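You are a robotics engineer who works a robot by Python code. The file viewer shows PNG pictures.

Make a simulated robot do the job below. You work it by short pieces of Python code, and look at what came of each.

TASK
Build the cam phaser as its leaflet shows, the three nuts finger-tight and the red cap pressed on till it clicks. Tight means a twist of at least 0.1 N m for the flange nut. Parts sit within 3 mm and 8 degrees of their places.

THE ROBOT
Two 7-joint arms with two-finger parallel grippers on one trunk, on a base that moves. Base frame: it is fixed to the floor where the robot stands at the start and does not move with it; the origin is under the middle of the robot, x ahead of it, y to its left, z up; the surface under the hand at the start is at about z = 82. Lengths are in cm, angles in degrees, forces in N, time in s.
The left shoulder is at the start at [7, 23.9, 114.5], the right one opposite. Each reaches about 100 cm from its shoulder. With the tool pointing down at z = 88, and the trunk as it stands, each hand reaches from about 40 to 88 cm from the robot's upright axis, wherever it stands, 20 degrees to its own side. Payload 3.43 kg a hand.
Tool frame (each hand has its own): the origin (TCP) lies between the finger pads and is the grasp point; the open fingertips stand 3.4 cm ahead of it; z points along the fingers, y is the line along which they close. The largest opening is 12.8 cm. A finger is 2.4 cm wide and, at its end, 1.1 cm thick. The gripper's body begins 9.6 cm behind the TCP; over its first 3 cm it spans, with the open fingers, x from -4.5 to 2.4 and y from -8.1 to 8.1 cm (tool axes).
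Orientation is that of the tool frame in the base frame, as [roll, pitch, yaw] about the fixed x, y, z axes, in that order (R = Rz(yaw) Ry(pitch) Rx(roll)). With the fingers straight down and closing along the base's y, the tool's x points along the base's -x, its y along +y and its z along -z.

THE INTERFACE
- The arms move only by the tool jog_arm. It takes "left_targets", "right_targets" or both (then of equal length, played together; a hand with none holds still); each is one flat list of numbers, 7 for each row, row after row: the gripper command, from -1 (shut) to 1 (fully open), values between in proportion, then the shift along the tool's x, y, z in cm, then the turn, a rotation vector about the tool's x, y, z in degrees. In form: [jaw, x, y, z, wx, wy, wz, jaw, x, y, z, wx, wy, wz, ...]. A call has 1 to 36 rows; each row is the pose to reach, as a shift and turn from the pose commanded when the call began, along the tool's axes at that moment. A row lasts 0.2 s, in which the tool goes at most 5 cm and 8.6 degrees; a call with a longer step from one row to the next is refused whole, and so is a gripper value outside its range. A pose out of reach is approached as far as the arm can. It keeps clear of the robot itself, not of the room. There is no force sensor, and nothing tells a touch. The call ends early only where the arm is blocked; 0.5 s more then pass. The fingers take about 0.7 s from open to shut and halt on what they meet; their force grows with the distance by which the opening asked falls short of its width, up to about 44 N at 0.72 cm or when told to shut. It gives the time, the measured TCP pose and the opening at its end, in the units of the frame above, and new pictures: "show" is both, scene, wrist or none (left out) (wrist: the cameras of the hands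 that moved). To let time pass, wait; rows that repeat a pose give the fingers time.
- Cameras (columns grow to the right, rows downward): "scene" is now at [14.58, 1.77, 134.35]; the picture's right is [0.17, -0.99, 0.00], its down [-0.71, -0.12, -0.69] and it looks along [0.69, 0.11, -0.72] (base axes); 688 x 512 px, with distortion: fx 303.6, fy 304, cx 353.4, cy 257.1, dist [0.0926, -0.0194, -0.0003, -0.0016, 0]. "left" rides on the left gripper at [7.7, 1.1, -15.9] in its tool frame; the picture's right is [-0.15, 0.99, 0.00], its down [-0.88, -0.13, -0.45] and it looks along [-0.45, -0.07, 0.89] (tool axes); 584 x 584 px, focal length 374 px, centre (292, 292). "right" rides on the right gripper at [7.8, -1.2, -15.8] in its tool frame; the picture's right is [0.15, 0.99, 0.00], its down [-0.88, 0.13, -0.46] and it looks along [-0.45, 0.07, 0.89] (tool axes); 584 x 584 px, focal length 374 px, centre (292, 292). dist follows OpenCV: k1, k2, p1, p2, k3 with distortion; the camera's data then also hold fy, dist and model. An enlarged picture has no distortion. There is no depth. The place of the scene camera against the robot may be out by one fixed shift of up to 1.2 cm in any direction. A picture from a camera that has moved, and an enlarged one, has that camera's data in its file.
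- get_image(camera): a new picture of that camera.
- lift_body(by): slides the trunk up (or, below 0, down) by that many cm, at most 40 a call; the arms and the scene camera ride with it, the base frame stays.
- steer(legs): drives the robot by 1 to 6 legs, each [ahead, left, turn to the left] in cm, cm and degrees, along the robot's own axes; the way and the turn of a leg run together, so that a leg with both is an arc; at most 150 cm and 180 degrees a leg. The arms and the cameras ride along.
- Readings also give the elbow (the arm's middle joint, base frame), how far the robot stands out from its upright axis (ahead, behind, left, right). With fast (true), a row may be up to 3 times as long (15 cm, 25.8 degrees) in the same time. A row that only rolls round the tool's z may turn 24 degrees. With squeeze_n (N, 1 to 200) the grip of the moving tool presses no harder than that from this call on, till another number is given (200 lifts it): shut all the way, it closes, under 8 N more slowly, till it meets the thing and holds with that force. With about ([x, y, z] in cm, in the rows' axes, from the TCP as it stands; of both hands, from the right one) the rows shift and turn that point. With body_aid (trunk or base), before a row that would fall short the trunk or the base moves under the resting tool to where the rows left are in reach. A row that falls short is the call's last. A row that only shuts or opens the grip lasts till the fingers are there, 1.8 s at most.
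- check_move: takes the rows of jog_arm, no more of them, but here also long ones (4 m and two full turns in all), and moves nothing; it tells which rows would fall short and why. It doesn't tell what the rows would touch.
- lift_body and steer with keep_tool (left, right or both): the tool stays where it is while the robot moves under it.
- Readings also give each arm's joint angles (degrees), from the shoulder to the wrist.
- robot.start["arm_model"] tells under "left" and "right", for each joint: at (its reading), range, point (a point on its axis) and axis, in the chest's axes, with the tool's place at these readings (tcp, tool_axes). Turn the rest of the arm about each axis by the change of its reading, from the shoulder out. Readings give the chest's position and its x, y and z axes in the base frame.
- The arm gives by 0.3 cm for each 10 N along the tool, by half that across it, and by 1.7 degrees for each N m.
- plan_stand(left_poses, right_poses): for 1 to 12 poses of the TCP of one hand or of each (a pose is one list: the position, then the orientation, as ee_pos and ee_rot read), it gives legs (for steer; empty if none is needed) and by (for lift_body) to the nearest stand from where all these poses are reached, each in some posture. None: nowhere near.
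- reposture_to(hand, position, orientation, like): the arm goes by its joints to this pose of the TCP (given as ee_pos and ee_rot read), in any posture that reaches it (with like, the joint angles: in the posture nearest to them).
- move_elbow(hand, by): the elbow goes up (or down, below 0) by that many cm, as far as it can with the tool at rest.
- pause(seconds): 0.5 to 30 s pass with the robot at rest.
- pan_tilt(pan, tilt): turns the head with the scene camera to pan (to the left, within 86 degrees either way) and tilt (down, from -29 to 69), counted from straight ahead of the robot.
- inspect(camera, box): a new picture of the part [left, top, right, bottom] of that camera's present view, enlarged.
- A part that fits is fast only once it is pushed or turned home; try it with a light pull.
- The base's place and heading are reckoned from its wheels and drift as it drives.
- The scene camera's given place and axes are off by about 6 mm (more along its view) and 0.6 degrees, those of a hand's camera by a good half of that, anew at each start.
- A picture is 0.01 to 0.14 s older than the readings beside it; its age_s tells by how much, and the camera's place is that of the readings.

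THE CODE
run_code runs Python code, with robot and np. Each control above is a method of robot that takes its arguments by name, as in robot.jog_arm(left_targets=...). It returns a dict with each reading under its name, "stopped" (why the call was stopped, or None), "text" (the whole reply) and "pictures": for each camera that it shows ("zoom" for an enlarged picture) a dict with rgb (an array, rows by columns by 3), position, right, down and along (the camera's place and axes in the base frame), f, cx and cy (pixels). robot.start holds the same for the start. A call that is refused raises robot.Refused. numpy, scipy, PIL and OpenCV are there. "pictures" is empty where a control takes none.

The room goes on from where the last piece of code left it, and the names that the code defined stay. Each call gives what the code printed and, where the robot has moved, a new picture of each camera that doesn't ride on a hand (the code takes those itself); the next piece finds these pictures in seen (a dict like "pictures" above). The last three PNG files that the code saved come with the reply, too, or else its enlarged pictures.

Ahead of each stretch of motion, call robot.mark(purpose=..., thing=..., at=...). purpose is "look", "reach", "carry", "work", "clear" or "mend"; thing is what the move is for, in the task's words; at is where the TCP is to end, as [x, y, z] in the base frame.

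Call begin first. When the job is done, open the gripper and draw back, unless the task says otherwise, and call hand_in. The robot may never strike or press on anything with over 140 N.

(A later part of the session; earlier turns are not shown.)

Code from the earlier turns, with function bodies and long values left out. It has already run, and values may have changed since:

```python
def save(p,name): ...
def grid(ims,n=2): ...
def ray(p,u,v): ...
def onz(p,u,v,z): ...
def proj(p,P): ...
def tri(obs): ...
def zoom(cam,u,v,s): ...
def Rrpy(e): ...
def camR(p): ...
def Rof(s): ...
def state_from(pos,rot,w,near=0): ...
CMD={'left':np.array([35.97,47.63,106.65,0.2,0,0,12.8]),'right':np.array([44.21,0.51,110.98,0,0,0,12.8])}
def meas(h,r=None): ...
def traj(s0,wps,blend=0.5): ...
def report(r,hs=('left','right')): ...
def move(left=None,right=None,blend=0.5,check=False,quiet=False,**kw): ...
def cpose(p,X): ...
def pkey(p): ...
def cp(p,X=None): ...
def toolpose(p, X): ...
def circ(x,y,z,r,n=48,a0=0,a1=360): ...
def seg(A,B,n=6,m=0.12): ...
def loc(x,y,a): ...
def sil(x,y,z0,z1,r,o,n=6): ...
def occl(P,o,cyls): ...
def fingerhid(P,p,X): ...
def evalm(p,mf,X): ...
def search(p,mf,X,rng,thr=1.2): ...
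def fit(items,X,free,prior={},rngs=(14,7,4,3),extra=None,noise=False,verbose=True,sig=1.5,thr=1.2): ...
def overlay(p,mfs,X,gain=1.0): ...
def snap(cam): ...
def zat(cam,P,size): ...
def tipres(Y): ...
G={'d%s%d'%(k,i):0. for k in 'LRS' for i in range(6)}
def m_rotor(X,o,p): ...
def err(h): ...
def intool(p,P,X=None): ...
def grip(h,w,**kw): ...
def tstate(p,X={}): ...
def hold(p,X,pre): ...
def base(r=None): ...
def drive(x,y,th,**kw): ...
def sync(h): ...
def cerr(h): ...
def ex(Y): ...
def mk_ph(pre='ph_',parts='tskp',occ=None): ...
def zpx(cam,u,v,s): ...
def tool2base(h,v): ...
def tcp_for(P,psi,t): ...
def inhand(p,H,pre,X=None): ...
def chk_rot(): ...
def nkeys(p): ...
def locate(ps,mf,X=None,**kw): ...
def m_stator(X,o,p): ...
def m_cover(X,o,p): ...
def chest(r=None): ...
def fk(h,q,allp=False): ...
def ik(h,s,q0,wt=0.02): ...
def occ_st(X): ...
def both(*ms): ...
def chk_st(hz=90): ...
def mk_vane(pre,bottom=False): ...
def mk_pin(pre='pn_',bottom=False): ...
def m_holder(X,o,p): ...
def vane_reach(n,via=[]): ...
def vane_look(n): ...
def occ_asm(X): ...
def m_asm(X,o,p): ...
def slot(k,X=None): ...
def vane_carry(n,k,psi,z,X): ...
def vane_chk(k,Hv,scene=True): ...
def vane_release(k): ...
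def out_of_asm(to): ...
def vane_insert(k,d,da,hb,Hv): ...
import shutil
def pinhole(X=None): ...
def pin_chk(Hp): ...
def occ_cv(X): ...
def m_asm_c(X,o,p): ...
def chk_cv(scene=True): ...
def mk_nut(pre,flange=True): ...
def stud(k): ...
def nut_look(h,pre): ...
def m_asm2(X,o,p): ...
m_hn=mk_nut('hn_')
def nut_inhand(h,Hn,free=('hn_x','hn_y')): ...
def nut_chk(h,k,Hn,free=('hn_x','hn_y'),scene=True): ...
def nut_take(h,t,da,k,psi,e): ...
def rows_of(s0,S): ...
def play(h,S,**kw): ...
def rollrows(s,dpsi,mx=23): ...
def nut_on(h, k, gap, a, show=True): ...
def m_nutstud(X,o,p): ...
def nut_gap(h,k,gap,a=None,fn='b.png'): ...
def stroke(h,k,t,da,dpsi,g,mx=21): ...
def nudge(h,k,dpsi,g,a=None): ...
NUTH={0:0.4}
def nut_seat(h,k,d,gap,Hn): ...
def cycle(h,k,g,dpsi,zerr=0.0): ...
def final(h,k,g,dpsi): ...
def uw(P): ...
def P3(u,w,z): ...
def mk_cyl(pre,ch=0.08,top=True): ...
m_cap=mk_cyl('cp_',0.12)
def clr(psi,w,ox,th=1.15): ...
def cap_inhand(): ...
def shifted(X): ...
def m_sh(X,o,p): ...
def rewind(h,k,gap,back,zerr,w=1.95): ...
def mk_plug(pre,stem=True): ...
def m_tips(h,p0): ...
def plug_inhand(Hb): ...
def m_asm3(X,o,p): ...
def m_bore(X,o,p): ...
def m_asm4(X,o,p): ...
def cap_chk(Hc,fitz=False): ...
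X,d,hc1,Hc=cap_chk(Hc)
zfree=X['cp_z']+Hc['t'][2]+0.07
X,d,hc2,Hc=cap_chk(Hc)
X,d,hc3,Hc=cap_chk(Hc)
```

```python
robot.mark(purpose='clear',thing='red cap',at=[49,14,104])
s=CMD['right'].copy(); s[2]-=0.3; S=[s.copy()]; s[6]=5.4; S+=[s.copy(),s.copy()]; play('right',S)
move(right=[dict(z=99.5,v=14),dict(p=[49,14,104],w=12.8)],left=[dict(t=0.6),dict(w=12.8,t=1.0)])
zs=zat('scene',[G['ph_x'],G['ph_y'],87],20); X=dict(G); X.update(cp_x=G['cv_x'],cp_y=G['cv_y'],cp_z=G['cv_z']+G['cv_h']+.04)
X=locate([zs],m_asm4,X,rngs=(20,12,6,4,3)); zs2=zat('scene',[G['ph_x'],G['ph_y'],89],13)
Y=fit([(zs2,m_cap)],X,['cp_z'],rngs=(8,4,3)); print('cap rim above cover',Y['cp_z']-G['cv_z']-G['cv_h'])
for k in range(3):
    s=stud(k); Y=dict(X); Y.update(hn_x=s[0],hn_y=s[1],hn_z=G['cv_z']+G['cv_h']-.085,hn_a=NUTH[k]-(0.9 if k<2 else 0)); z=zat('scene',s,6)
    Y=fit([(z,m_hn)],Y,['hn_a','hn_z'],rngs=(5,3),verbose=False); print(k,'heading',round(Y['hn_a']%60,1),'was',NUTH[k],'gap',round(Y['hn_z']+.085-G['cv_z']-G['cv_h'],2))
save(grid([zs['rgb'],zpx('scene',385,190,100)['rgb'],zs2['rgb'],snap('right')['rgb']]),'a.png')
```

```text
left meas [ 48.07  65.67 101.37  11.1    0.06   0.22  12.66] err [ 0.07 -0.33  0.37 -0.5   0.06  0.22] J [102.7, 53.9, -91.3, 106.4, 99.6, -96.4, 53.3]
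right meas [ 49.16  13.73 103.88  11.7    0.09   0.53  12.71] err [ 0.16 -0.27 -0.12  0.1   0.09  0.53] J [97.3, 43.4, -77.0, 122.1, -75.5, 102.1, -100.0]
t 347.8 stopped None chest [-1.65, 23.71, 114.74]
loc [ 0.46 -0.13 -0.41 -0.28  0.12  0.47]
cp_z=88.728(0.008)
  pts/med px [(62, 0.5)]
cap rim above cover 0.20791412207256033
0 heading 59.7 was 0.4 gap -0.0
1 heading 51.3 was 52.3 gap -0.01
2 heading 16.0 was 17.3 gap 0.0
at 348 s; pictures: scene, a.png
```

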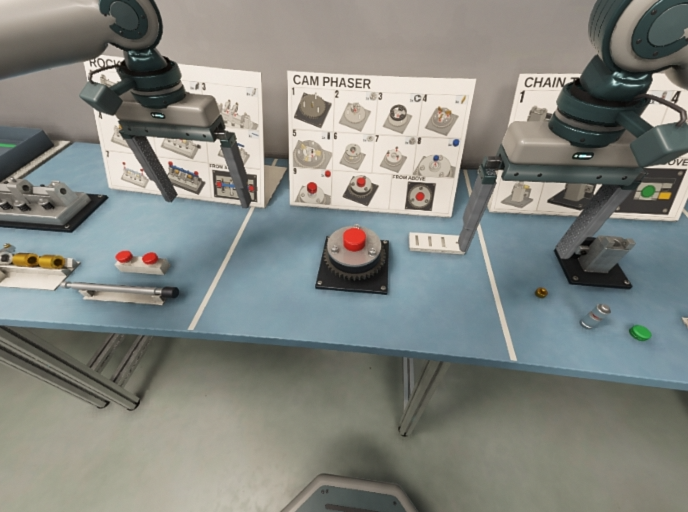

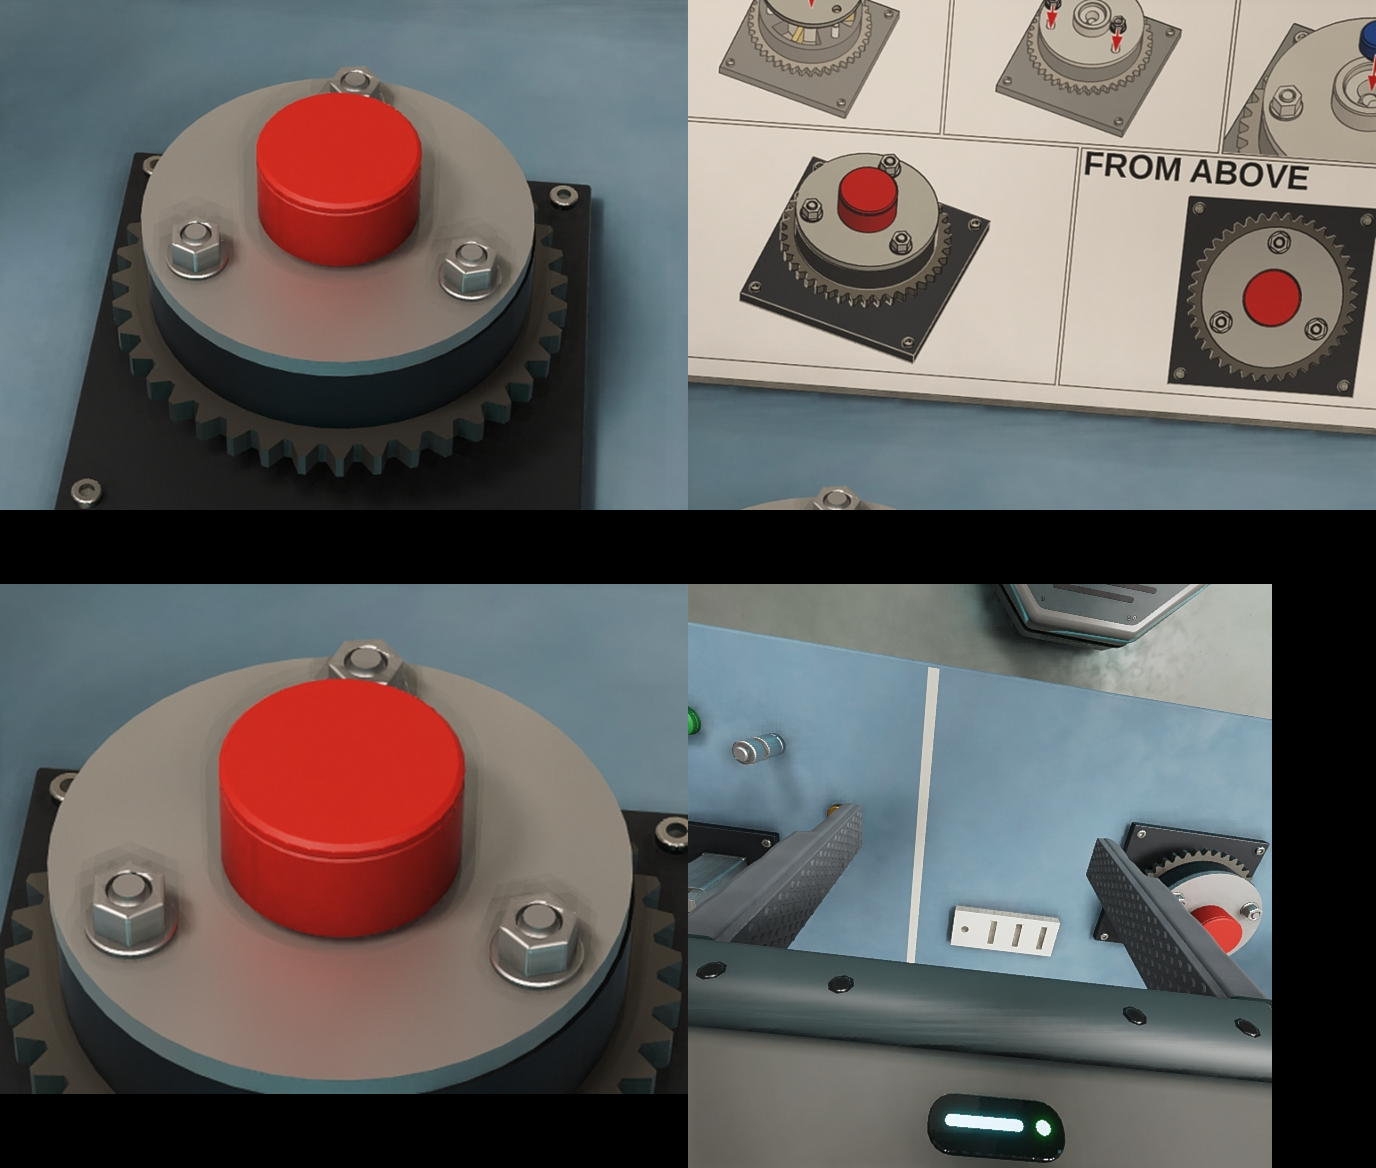

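```python
C0=[G['cv_x'],G['cv_y'],89.6]
zr=zat('right',C0,8); zra=zat('right',[G['ph_x'],G['ph_y'],87],19); zl=zat('left',C0,8); zla=zat('left',[G['ph_x'],G['ph_y'],87],19); zs=zat('scene',[G['ph_x'],G['ph_y'],88],16); zs2=zat('scene',[G['ph_x'],G['ph_y'],88.57+.8],8)
X=dict(G); X.update(cp_x=G['cv_x'],cp_y=G['cv_y'],cp_z=G['cv_z']+G['cv_h']+.15)
for p in(zs,zra,zla): X=locate([p],m_asm4,X,rngs=(14,8,5,3))
Y=fit([(zs2,m_cap),(zr,m_cap),(zl,m_cap)],X,['cp_x','cp_y','cp_z'],rngs=(14,8,4,3)); print(Y['cp_x']-G['cv_x'],Y['cp_y']-G['cv_y'],Y['cp_z']-G['cv_z']-G['cv_h'])
save(grid([overlay(zs2,[m_cap,m_asm4],Y),overlay(zr,[m_cap,m_asm4],Y),overlay(zl,[m_cap,m_asm4],Y),overlay(zla,[m_cap,m_asm4],Y)]),'a.png')
```

```text
loc [ 0.46 -0.17 -0.42 -0.25  0.11  0.5 ]
loc [-0.03 -0.01 -0.06 -0.08  0.08  0.11]
loc [-0.08 -0.    0.09 -0.05  0.05 -0.08]
cp_x=54.248(0.005) cp_y=39.730(0.004) cp_z=88.728(0.005)
  pts/med px [(62, 0.77), (27, 0.46), (9, 0.22)]
0.018213384828818846 -0.008566175430466672 0.20769462937398375
at 348 s; pictures: a.png
```

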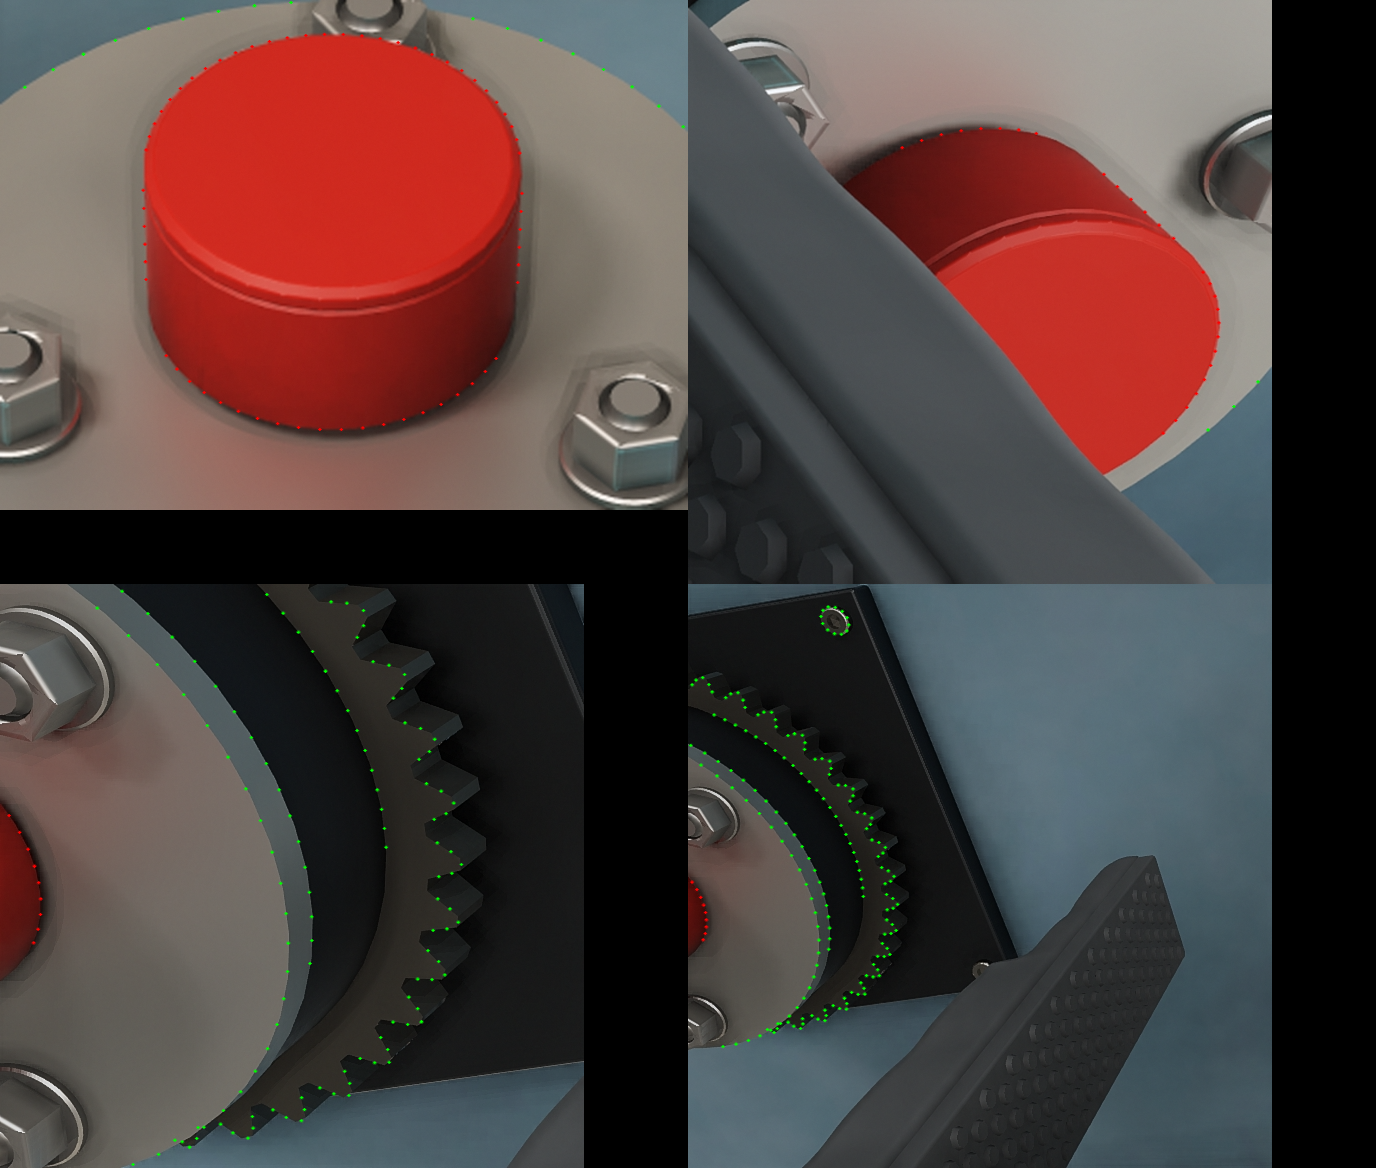

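```python
tp=np.array([G['cv_x'],G['cv_y'],92.9]); robot.mark(purpose='mend',thing='red cap',at=tp.tolist())
cmd=tp-[0.0,-0.22,-0.08]
move(right=[dict(p=cmd+[0,0,5],psi=11.6,w=6.0,v=22),dict(p=cmd,v=6)])
Hc=dict(t=np.array([0.,0.,4.17]),a=0.); X,d,hc,Hc=cap_chk(Hc)
```

```text
right meas [54.28 39.73 92.85 11.5  -0.06  0.29  6.01] err [ 0.05 -0.23 -0.13 -0.1  -0.06  0.29] J [89.9, 9.1, -86.9, 90.5, -90.0, 93.2, -99.4]
t 351.1 stopped None chest [-1.65, 23.88, 114.74]
loc [-0.08 -0.05 -0.03  0.02  0.07  0.  ]
loc [ 0.46 -0.13 -0.41 -0.27  0.12  0.48]
held [-0.09 -0.09  4.17] two-view held [-0.08 -0.09  4.15] need [-0.05 -0.    0.  ] rim above cover 0.17 (0.15) tool [54.19 39.82 92.84 11.74 -0.1   0.23  6.01] dz cmd -0.14
at 351 s; pictures: scene, a.png
```

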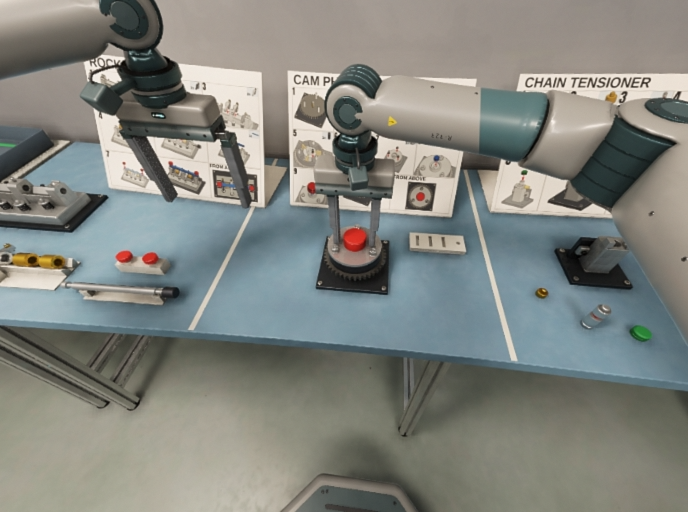

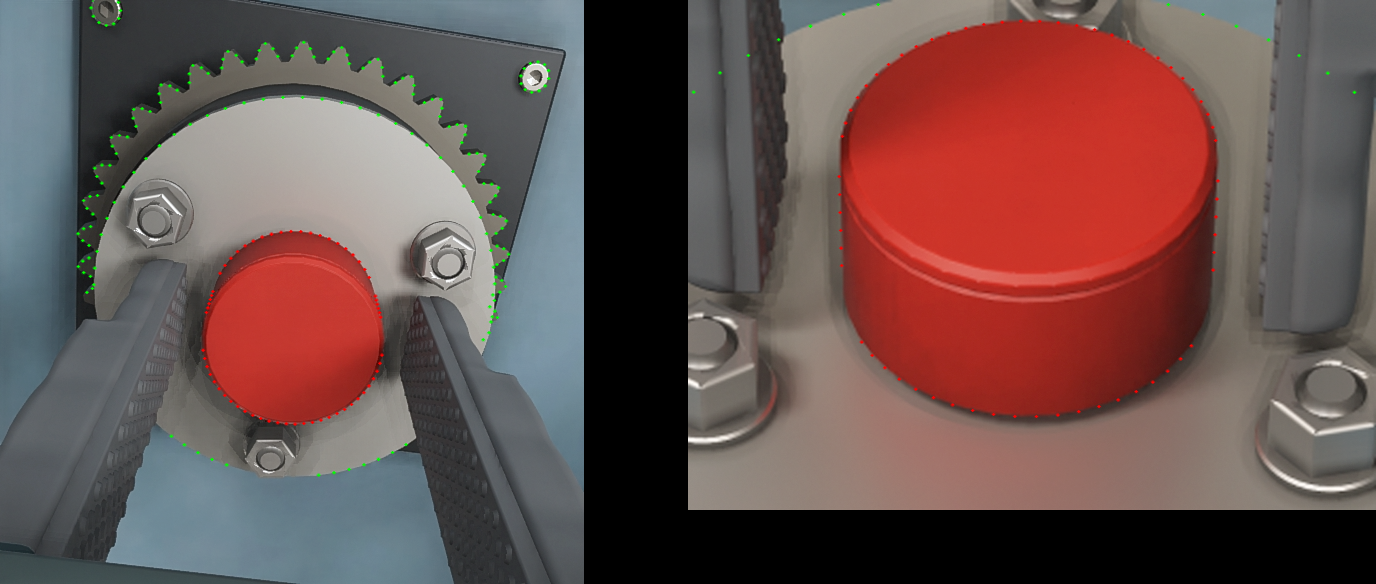

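```python
print(CMD)
X,d,hc,Hc=cap_chk(Hc)
print(Hc)
```

```text
{'left': array([ 48. ,  66. , 101. ,  11.6,   0. ,   0. ,  12.8]), 'right': array([54.23, 39.96, 92.98, 11.6 ,  0.  ,  0.  ,  6.  ])}
loc [-0.08 -0.05 -0.03  0.02  0.06  0.  ]
loc [ 0.46 -0.15 -0.37 -0.27  0.14  0.48]
held [-0.08 -0.09  4.15] two-view held [-0.08 -0.09  4.14] need [-0.04 -0.    0.  ] rim above cover 0.18 (0.17) tool [54.19 39.82 92.84 11.74 -0.09  0.22  6.01] dz cmd -0.14
{'t': array([-0.08, -0.09,  4.14]), 'a': np.float64(0.0)}
at 351 s; pictures: a.png
```

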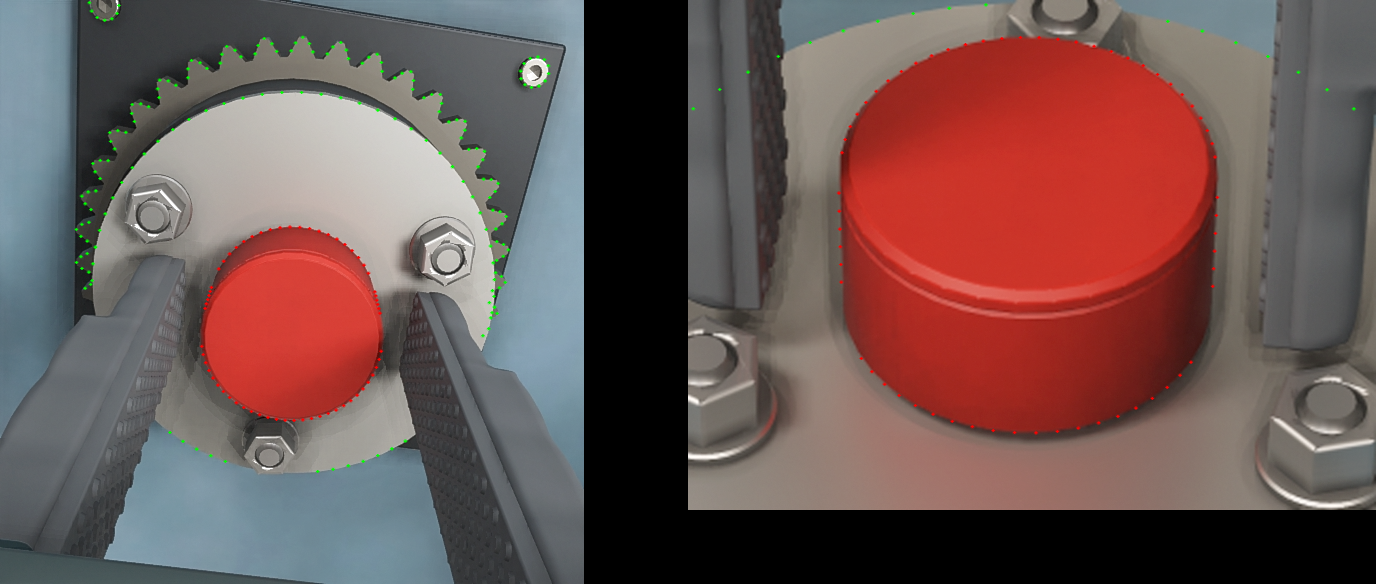

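```python
robot.mark(purpose='mend',thing='red cap',at=[54.2,39.8,94.5])
dd=tool2base('right',[-0.08,-0.09,0])
move(right=[dict(d=dd,w=5.2,t=0.4)],quiet=True)
grip('right',0)
X,d,hc,Hc=cap_chk(Hc)
```

```text
right meas [54.55 39.7  92.89 11.6  -0.12  0.59  4.5 ] err [ 0.22 -0.19 -0.09 -0.   -0.12  0.59] J [89.9, 9.3, -86.8, 90.2, -89.8, 93.2, -99.8]
t 354.3 stopped None chest [-1.65, 23.89, 114.74]
loc [-0.09 -0.05 -0.01 -0.01  0.07  0.07]
loc [ 0.48 -0.16 -0.41 -0.26  0.13  0.5 ]
held [ 0.08 -0.01  4.15] two-view held [0.04 0.   4.26] need [-0.04  0.03  0.  ] rim above cover 0.18 (0.29) tool [54.34 39.72 92.95 11.75 -0.04  0.43  4.5 ] dz cmd -0.03
at 354 s; pictures: scene, a.png
```

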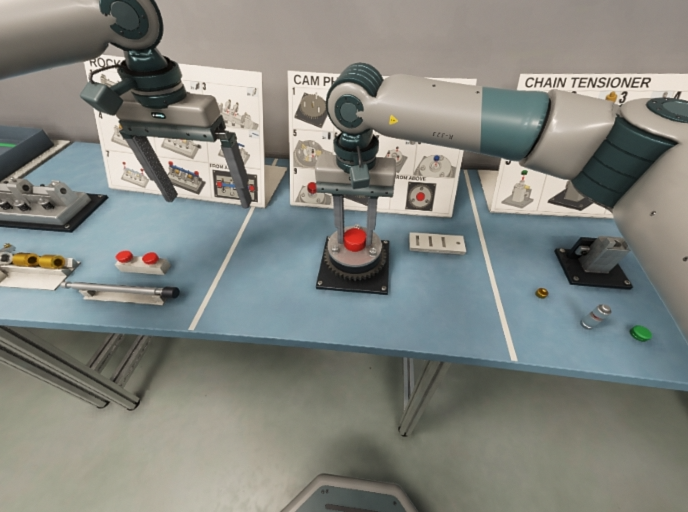

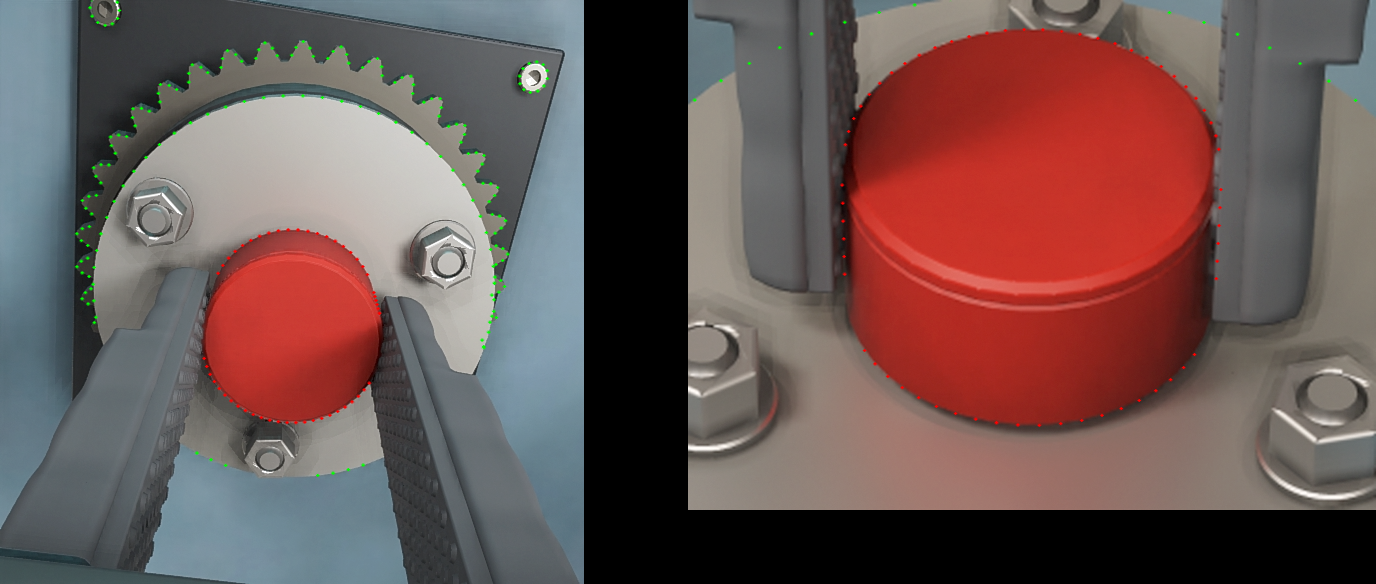

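```python
z_slack=CMD['right'][2]
move(right=[dict(d=[0,0,0.25],t=0.4)])
X,d,hc,Hc=cap_chk(Hc)
```

```text
right meas [54.32 39.67 93.08 11.6  -0.1   0.49  4.5 ] err [-0.01 -0.22 -0.15 -0.   -0.1   0.49] J [90.1, 9.3, -86.7, 90.5, -89.8, 93.3, -99.6]
t 355.4 stopped None chest [-1.62, 23.9, 114.74]
loc [-0.11 -0.07 -0.01 -0.02  0.06  0.09]
loc [ 0.46 -0.15 -0.43 -0.26  0.11  0.48]
held [0.05 0.   4.26] two-view held [0.04 0.   4.26] need [-0.01  0.03  0.  ] rim above cover 0.33 (0.33) tool [54.31 39.72 93.11 11.75  0.01  0.34  4.5 ] dz cmd -0.12
at 355 s; pictures: scene, a.png
```

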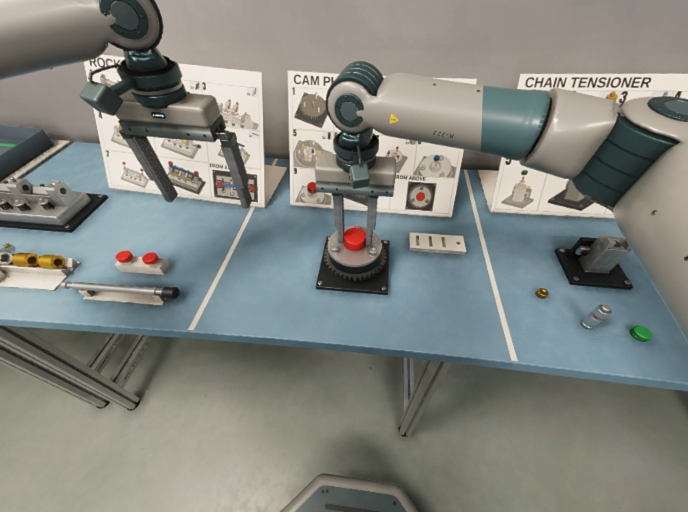

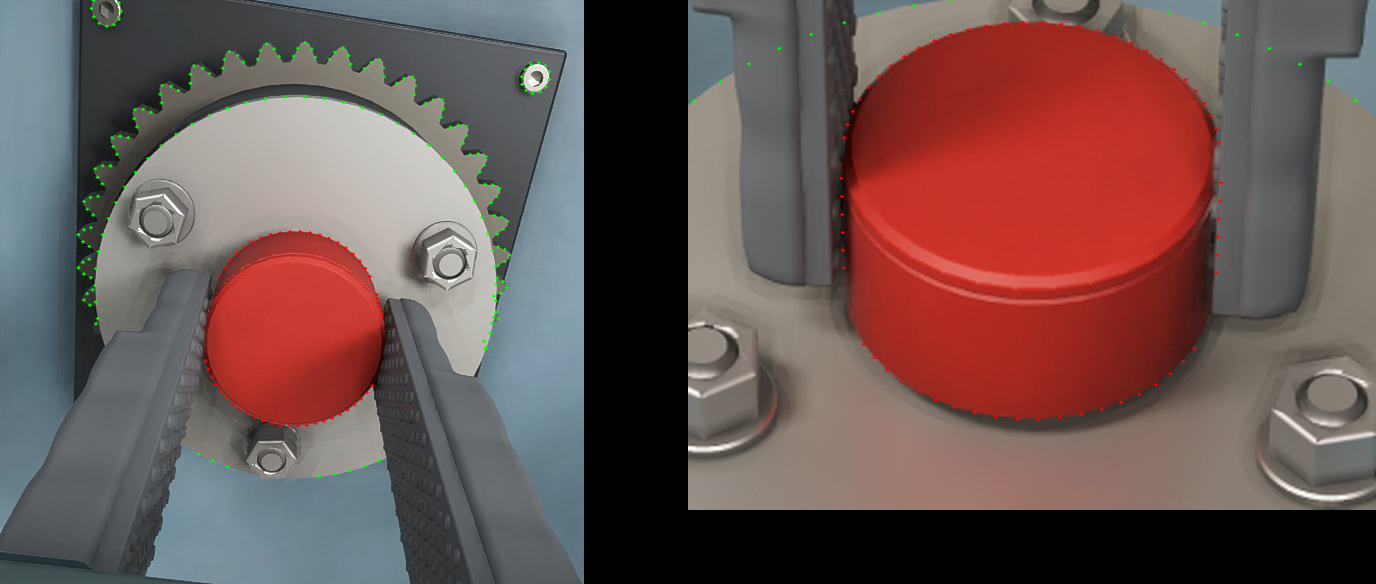

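```python
robot.mark(purpose='mend',thing='red cap',at=[54.3,39.8,95.7])
move(right=[dict(d=[0,0,2.5],t=0.8)])
X,d,hc,Hc=cap_chk(Hc)
```

```text
right meas [54.37 39.64 95.64 11.6  -0.22  0.57  4.5 ] err [ 0.04 -0.25 -0.09  0.   -0.22  0.57] J [91.9, 9.1, -85.4, 90.0, -87.9, 94.9, -99.8]
t 357.1 stopped None chest [-1.65, 23.87, 114.74]
loc [ 0.01 -0.08 -0.02 -0.02  0.05  0.05]
loc [ 0.46 -0.15 -0.43 -0.26  0.11  0.49]
held [0.05 0.   4.26] two-view held [0.05 0.   4.24] need [-0.02  0.03  0.  ] rim above cover 2.77 (2.74) tool [54.32 39.72 95.52 11.75 -0.05  0.3   4.5 ] dz cmd -0.21
at 357 s; pictures: scene, a.png
```

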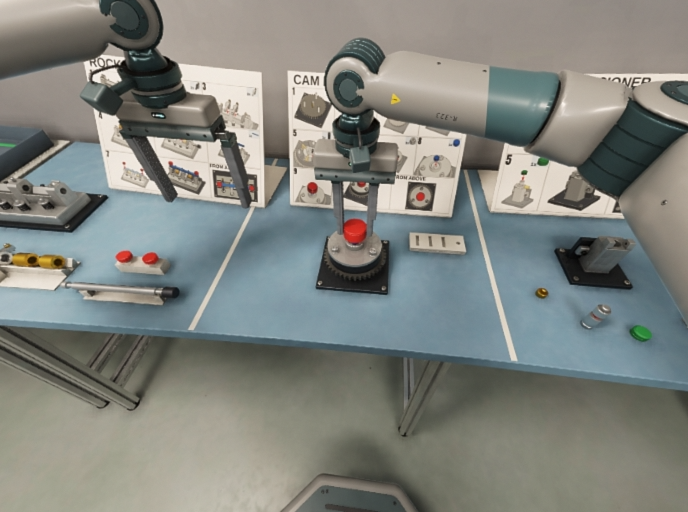

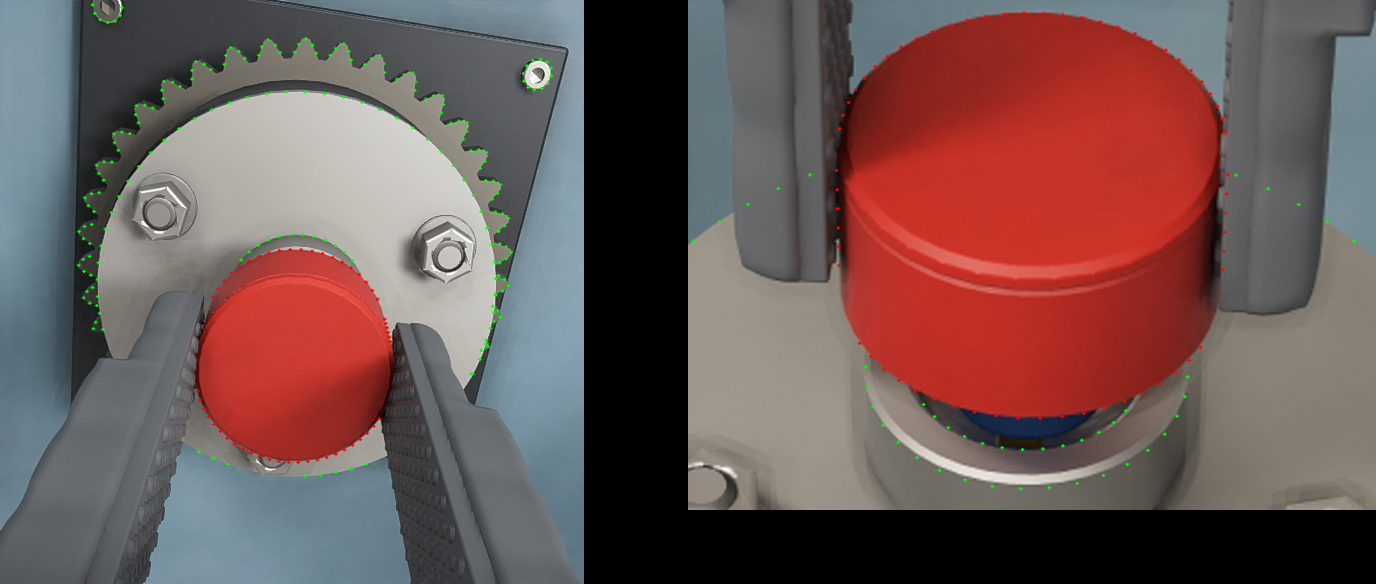

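```python
robot.mark(purpose='work',thing='red cap',at=[54.3,39.8,92.8])
c=CMD['right'].copy()
move(right=[dict(p=[c[0]-0.02,c[1]+0.03,93.3],t=1.0),dict(z=92.7,t=0.6)])
X,d,hc,Hc=cap_chk(Hc)
```

```text
right meas [54.41 39.86 92.8  11.6  -0.1   0.49  4.5 ] err [ 0.1  -0.06  0.1  -0.   -0.1   0.49] J [89.8, 9.2, -86.8, 90.1, -90.0, 93.2, -99.9]
t 359.5 stopped None chest [-1.81, 23.82, 114.69]
loc [-0.16 -0.04  0.01 -0.05  0.11  0.14]
loc [ 0.47 -0.16 -0.43 -0.25  0.11  0.49]
held [ 0.06 -0.    4.24] two-view held [0.05 0.   4.25] need [-0.07 -0.    0.  ] rim above cover 0.16 (0.17) tool [54.37 39.75 92.93 11.72 -0.02  0.32  4.5 ] dz cmd 0.23
at 359 s; pictures: scene, a.png
```

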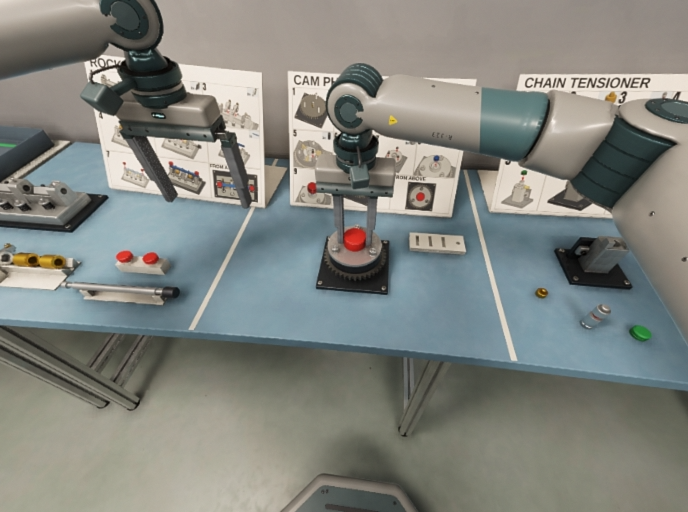

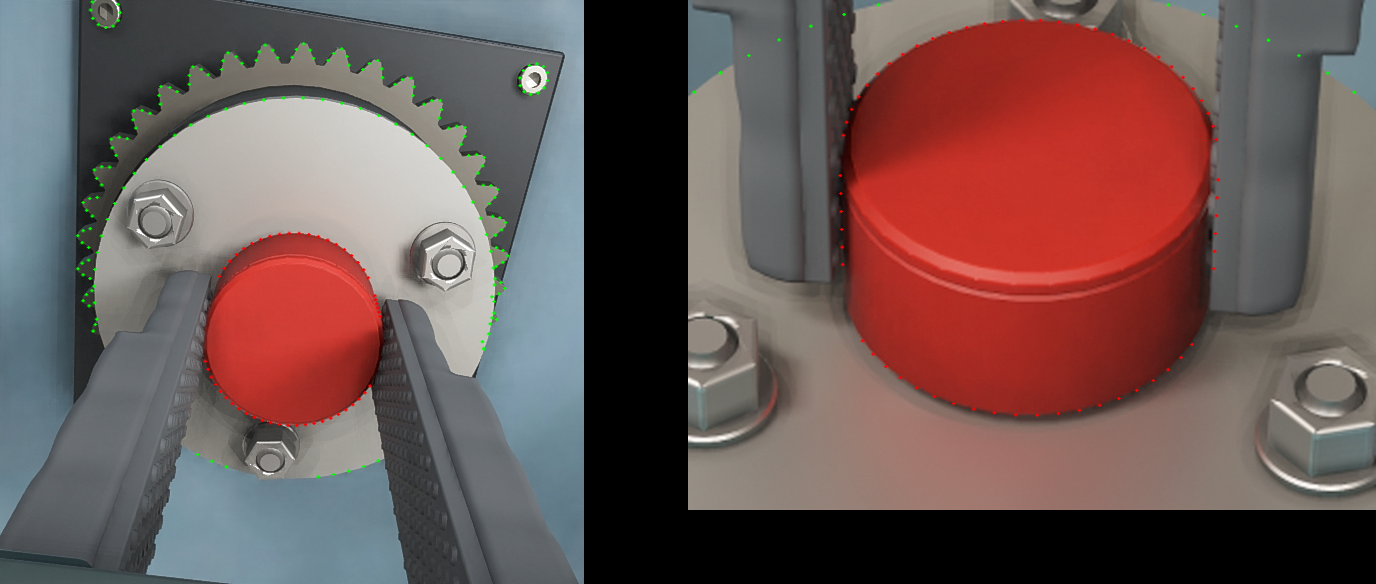

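```python
c=CMD['right'].copy()
move(right=[dict(p=[c[0]-0.05,c[1],91.55],t=1.2)])
X,d,hc,Hc=cap_chk(Hc)
```

```text
right meas [54.47 39.7  92.73 11.6  -0.12  0.08  4.5 ] err [ 0.21 -0.22  1.18  0.   -0.12  0.08] J [89.7, 9.1, -86.9, 90.1, -90.4, 93.0, -99.9]
t 361.5 stopped None chest [-1.93, 23.83, 114.71]
loc [-0.04 -0.03  0.01 -0.02  0.07  0.13]
loc [ 0.48 -0.15 -0.4  -0.26  0.13  0.48]
held [ 0.06 -0.    4.25] two-view held [ 0.06 -0.    4.25] need [-0.03 -0.01  0.  ] rim above cover 0.05 (0.04) tool [54.31 39.75 92.82 11.72  0.07 -0.06  4.5 ] dz cmd 1.27
at 361 s; pictures: scene, a.png
```

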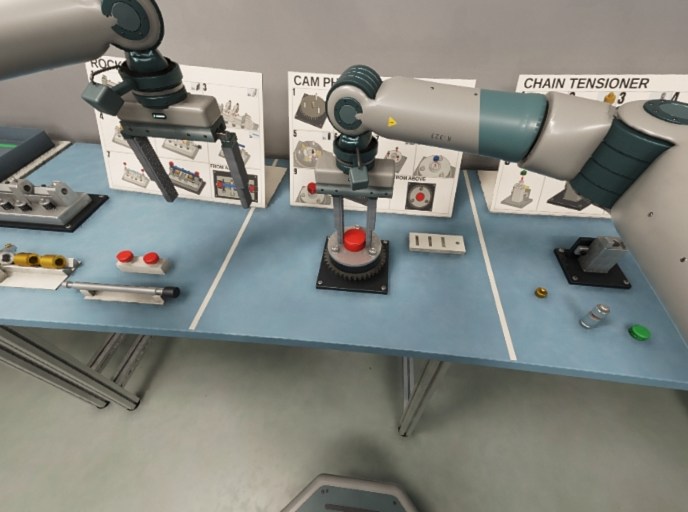

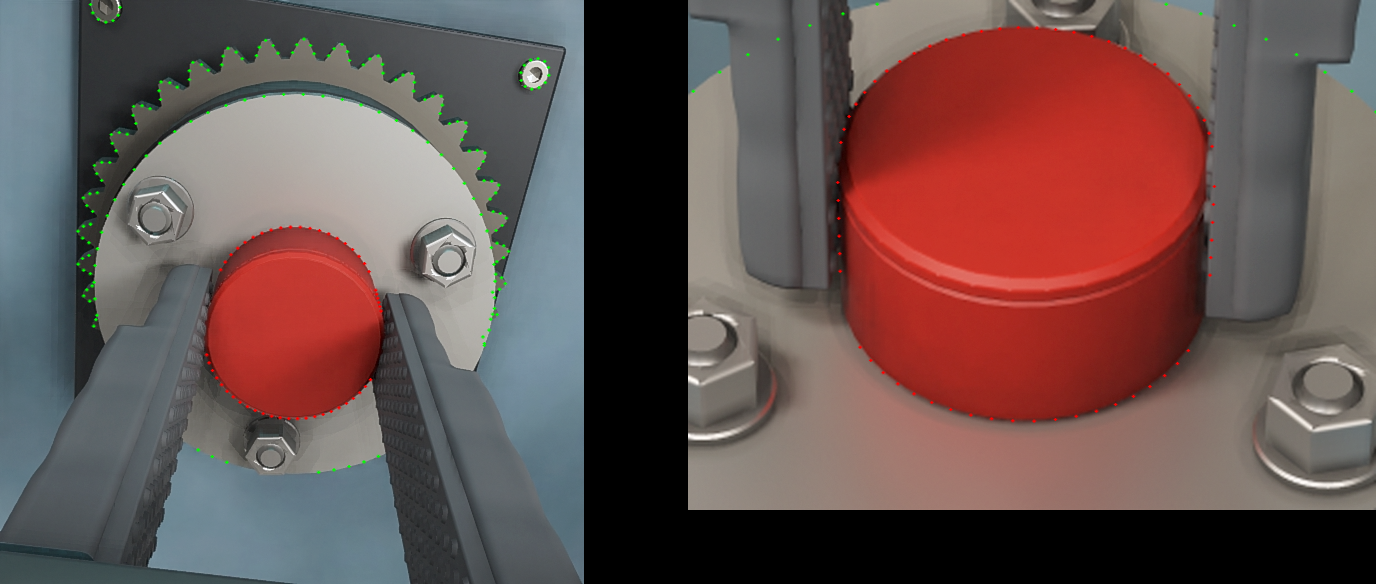

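```python
move(right=[dict(z=93.07,t=1.0)])
X,d,hc,Hc=cap_chk(Hc)
```

```text
right meas [54.48 39.7  92.73 11.6  -0.04  0.2   4.5 ] err [ 0.22 -0.22 -0.34 -0.   -0.04  0.2 ] J [89.9, 9.3, -86.8, 90.7, -90.3, 93.1, -99.4]
t 363.1 stopped None chest [-1.64, 24.02, 114.65]
loc [-0.04 -0.03  0.   -0.01  0.06  0.12]
loc [ 0.46 -0.16 -0.42 -0.25  0.12  0.49]
held [ 0.06 -0.    4.25] two-view held [ 0.06 -0.    4.25] need [-0.03 -0.01  0.  ] rim above cover 0.04 (0.05) tool [54.32 39.76 92.81 11.73  0.07 -0.    4.5 ] dz cmd -0.26
at 363 s; pictures: scene, a.png
```

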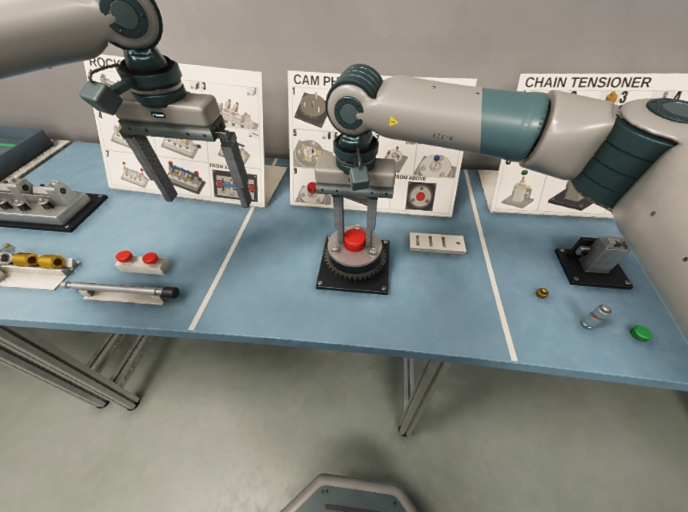

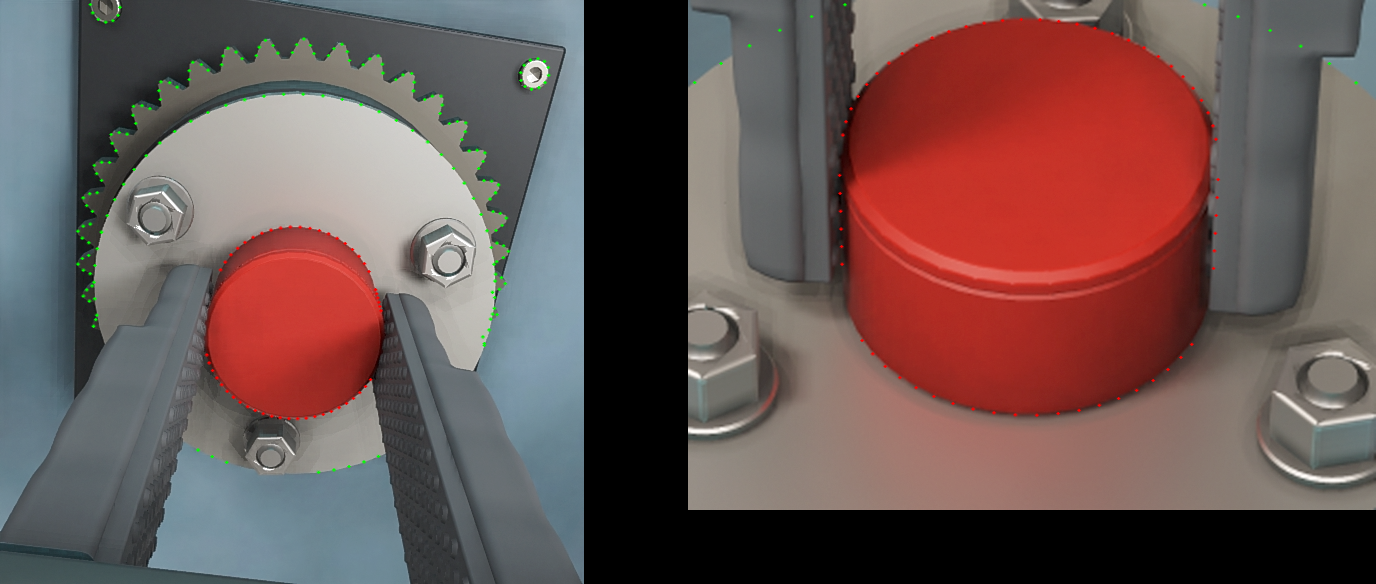

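```python
robot.mark(purpose='clear',thing='red cap',at=[49,14,104])
move(right=[dict(z=92.72,t=0.4)],quiet=True)
grip('right',5.5)
X,d,hc,Hc=cap_chk(Hc)
```

```text
right meas [54.35 39.63 92.79 11.6  -0.04  0.2   5.5 ] err [ 0.09 -0.29  0.07 -0.   -0.04  0.2 ] J [89.8, 9.3, -86.9, 90.8, -90.4, 93.0, -99.3]
t 364.8 stopped None chest [-1.6, 23.79, 114.81]
loc [-0.07 -0.07 -0.02 -0.01  0.03  0.1 ]
loc [ 0.48 -0.15 -0.41 -0.26  0.14  0.48]
held [-0.08  0.05  4.25] two-view held [-0.06  0.04  4.18] need [-0.04 -0.02  0.  ] rim above cover 0.04 (-0.03) tool [54.22 39.7  92.74 11.75  0.03  0.    5.5 ] dz cmd 0.02
at 365 s; pictures: scene, a.png
```

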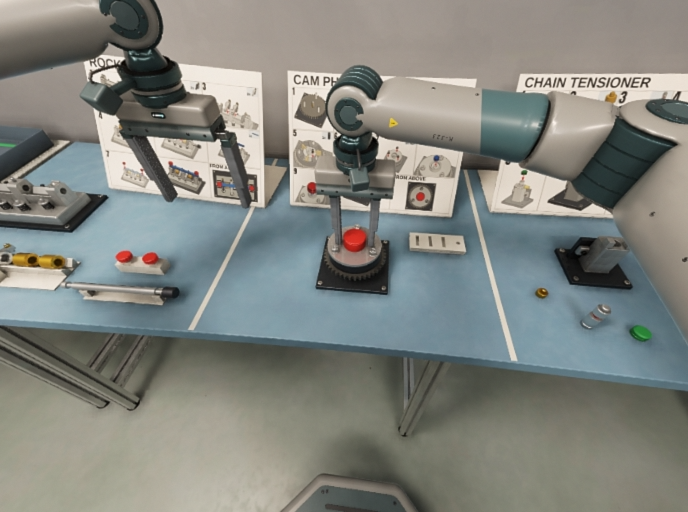

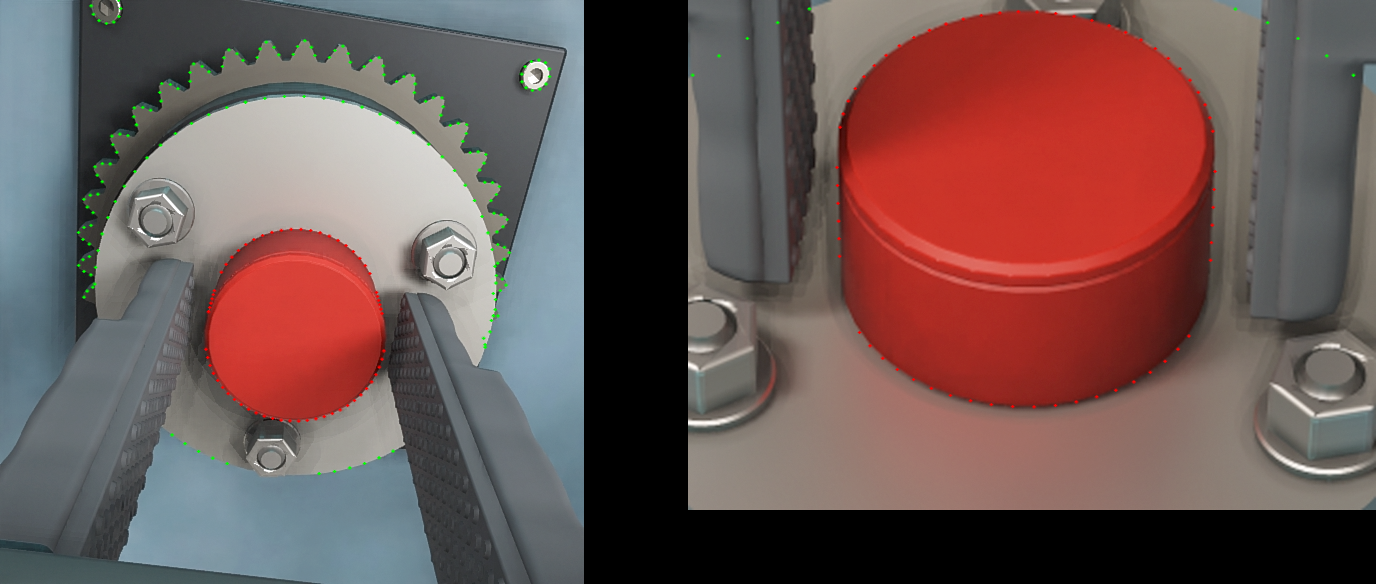

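```python
move(right=[dict(z=99.5),dict(p=[49,14,104],w=12.8)])
X=dict(G); top=G['cv_z']+G['cv_h']; X['cp_x'],X['cp_y'],X['cp_z']=G['cv_x'],G['cv_y'],top+0.05
zs=zat('scene',[G['ph_x'],G['ph_y'],87],19); zs2=zat('scene',[G['ph_x'],G['ph_y'],top+.8],12)
X=locate([zs],m_asm4,X,rngs=(20,12,6,4,3))
pics=[zs2]
for cam in ('right','left'):
    try:
        z=zat(cam,[G['ph_x'],G['ph_y'],87.5],17); X=locate([z],m_asm4,X,rngs=(20,12,6,4,3)); pics.append(z)
    except Exception as e: print(cam,e)
Y=fit([(p,m_cap) for p in pics],X,['cp_x','cp_y','cp_z'],rngs=(12,8,4,3),verbose=False)
print('cap off centre',Y['cp_x']-G['cv_x'],Y['cp_y']-G['cv_y'],'rim',Y['cp_z']-top)
save(grid([zs['rgb'],overlay(zs2,[m_cap,m_asm4],Y,1.2)]),'a.png')
save(grid([overlay(p,[m_cap,m_asm4],Y,1.2) for p in pics[1:]]),'b.png')
```

```text
right meas [ 49.02  13.58 103.78  11.6   -0.04   0.2   12.7 ] err [ 0.02 -0.42 -0.22 -0.   -0.04  0.2 ] J [97.2, 43.6, -77.0, 122.6, -75.7, 102.2, -99.7]
t 367.4 stopped None chest [-1.76, 23.69, 114.79]
loc [ 0.45 -0.14 -0.44 -0.27  0.1   0.47]
loc [-0.07  0.04 -0.02 -0.    0.09  0.14]
loc [-0.1  -0.06  0.11 -0.09  0.06 -0.09]
cap off centre 0.016258270599202262 0.006832580522072362 rim 0.07809316313756653
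at 367 s; pictures: scene, a.png, b.png
```

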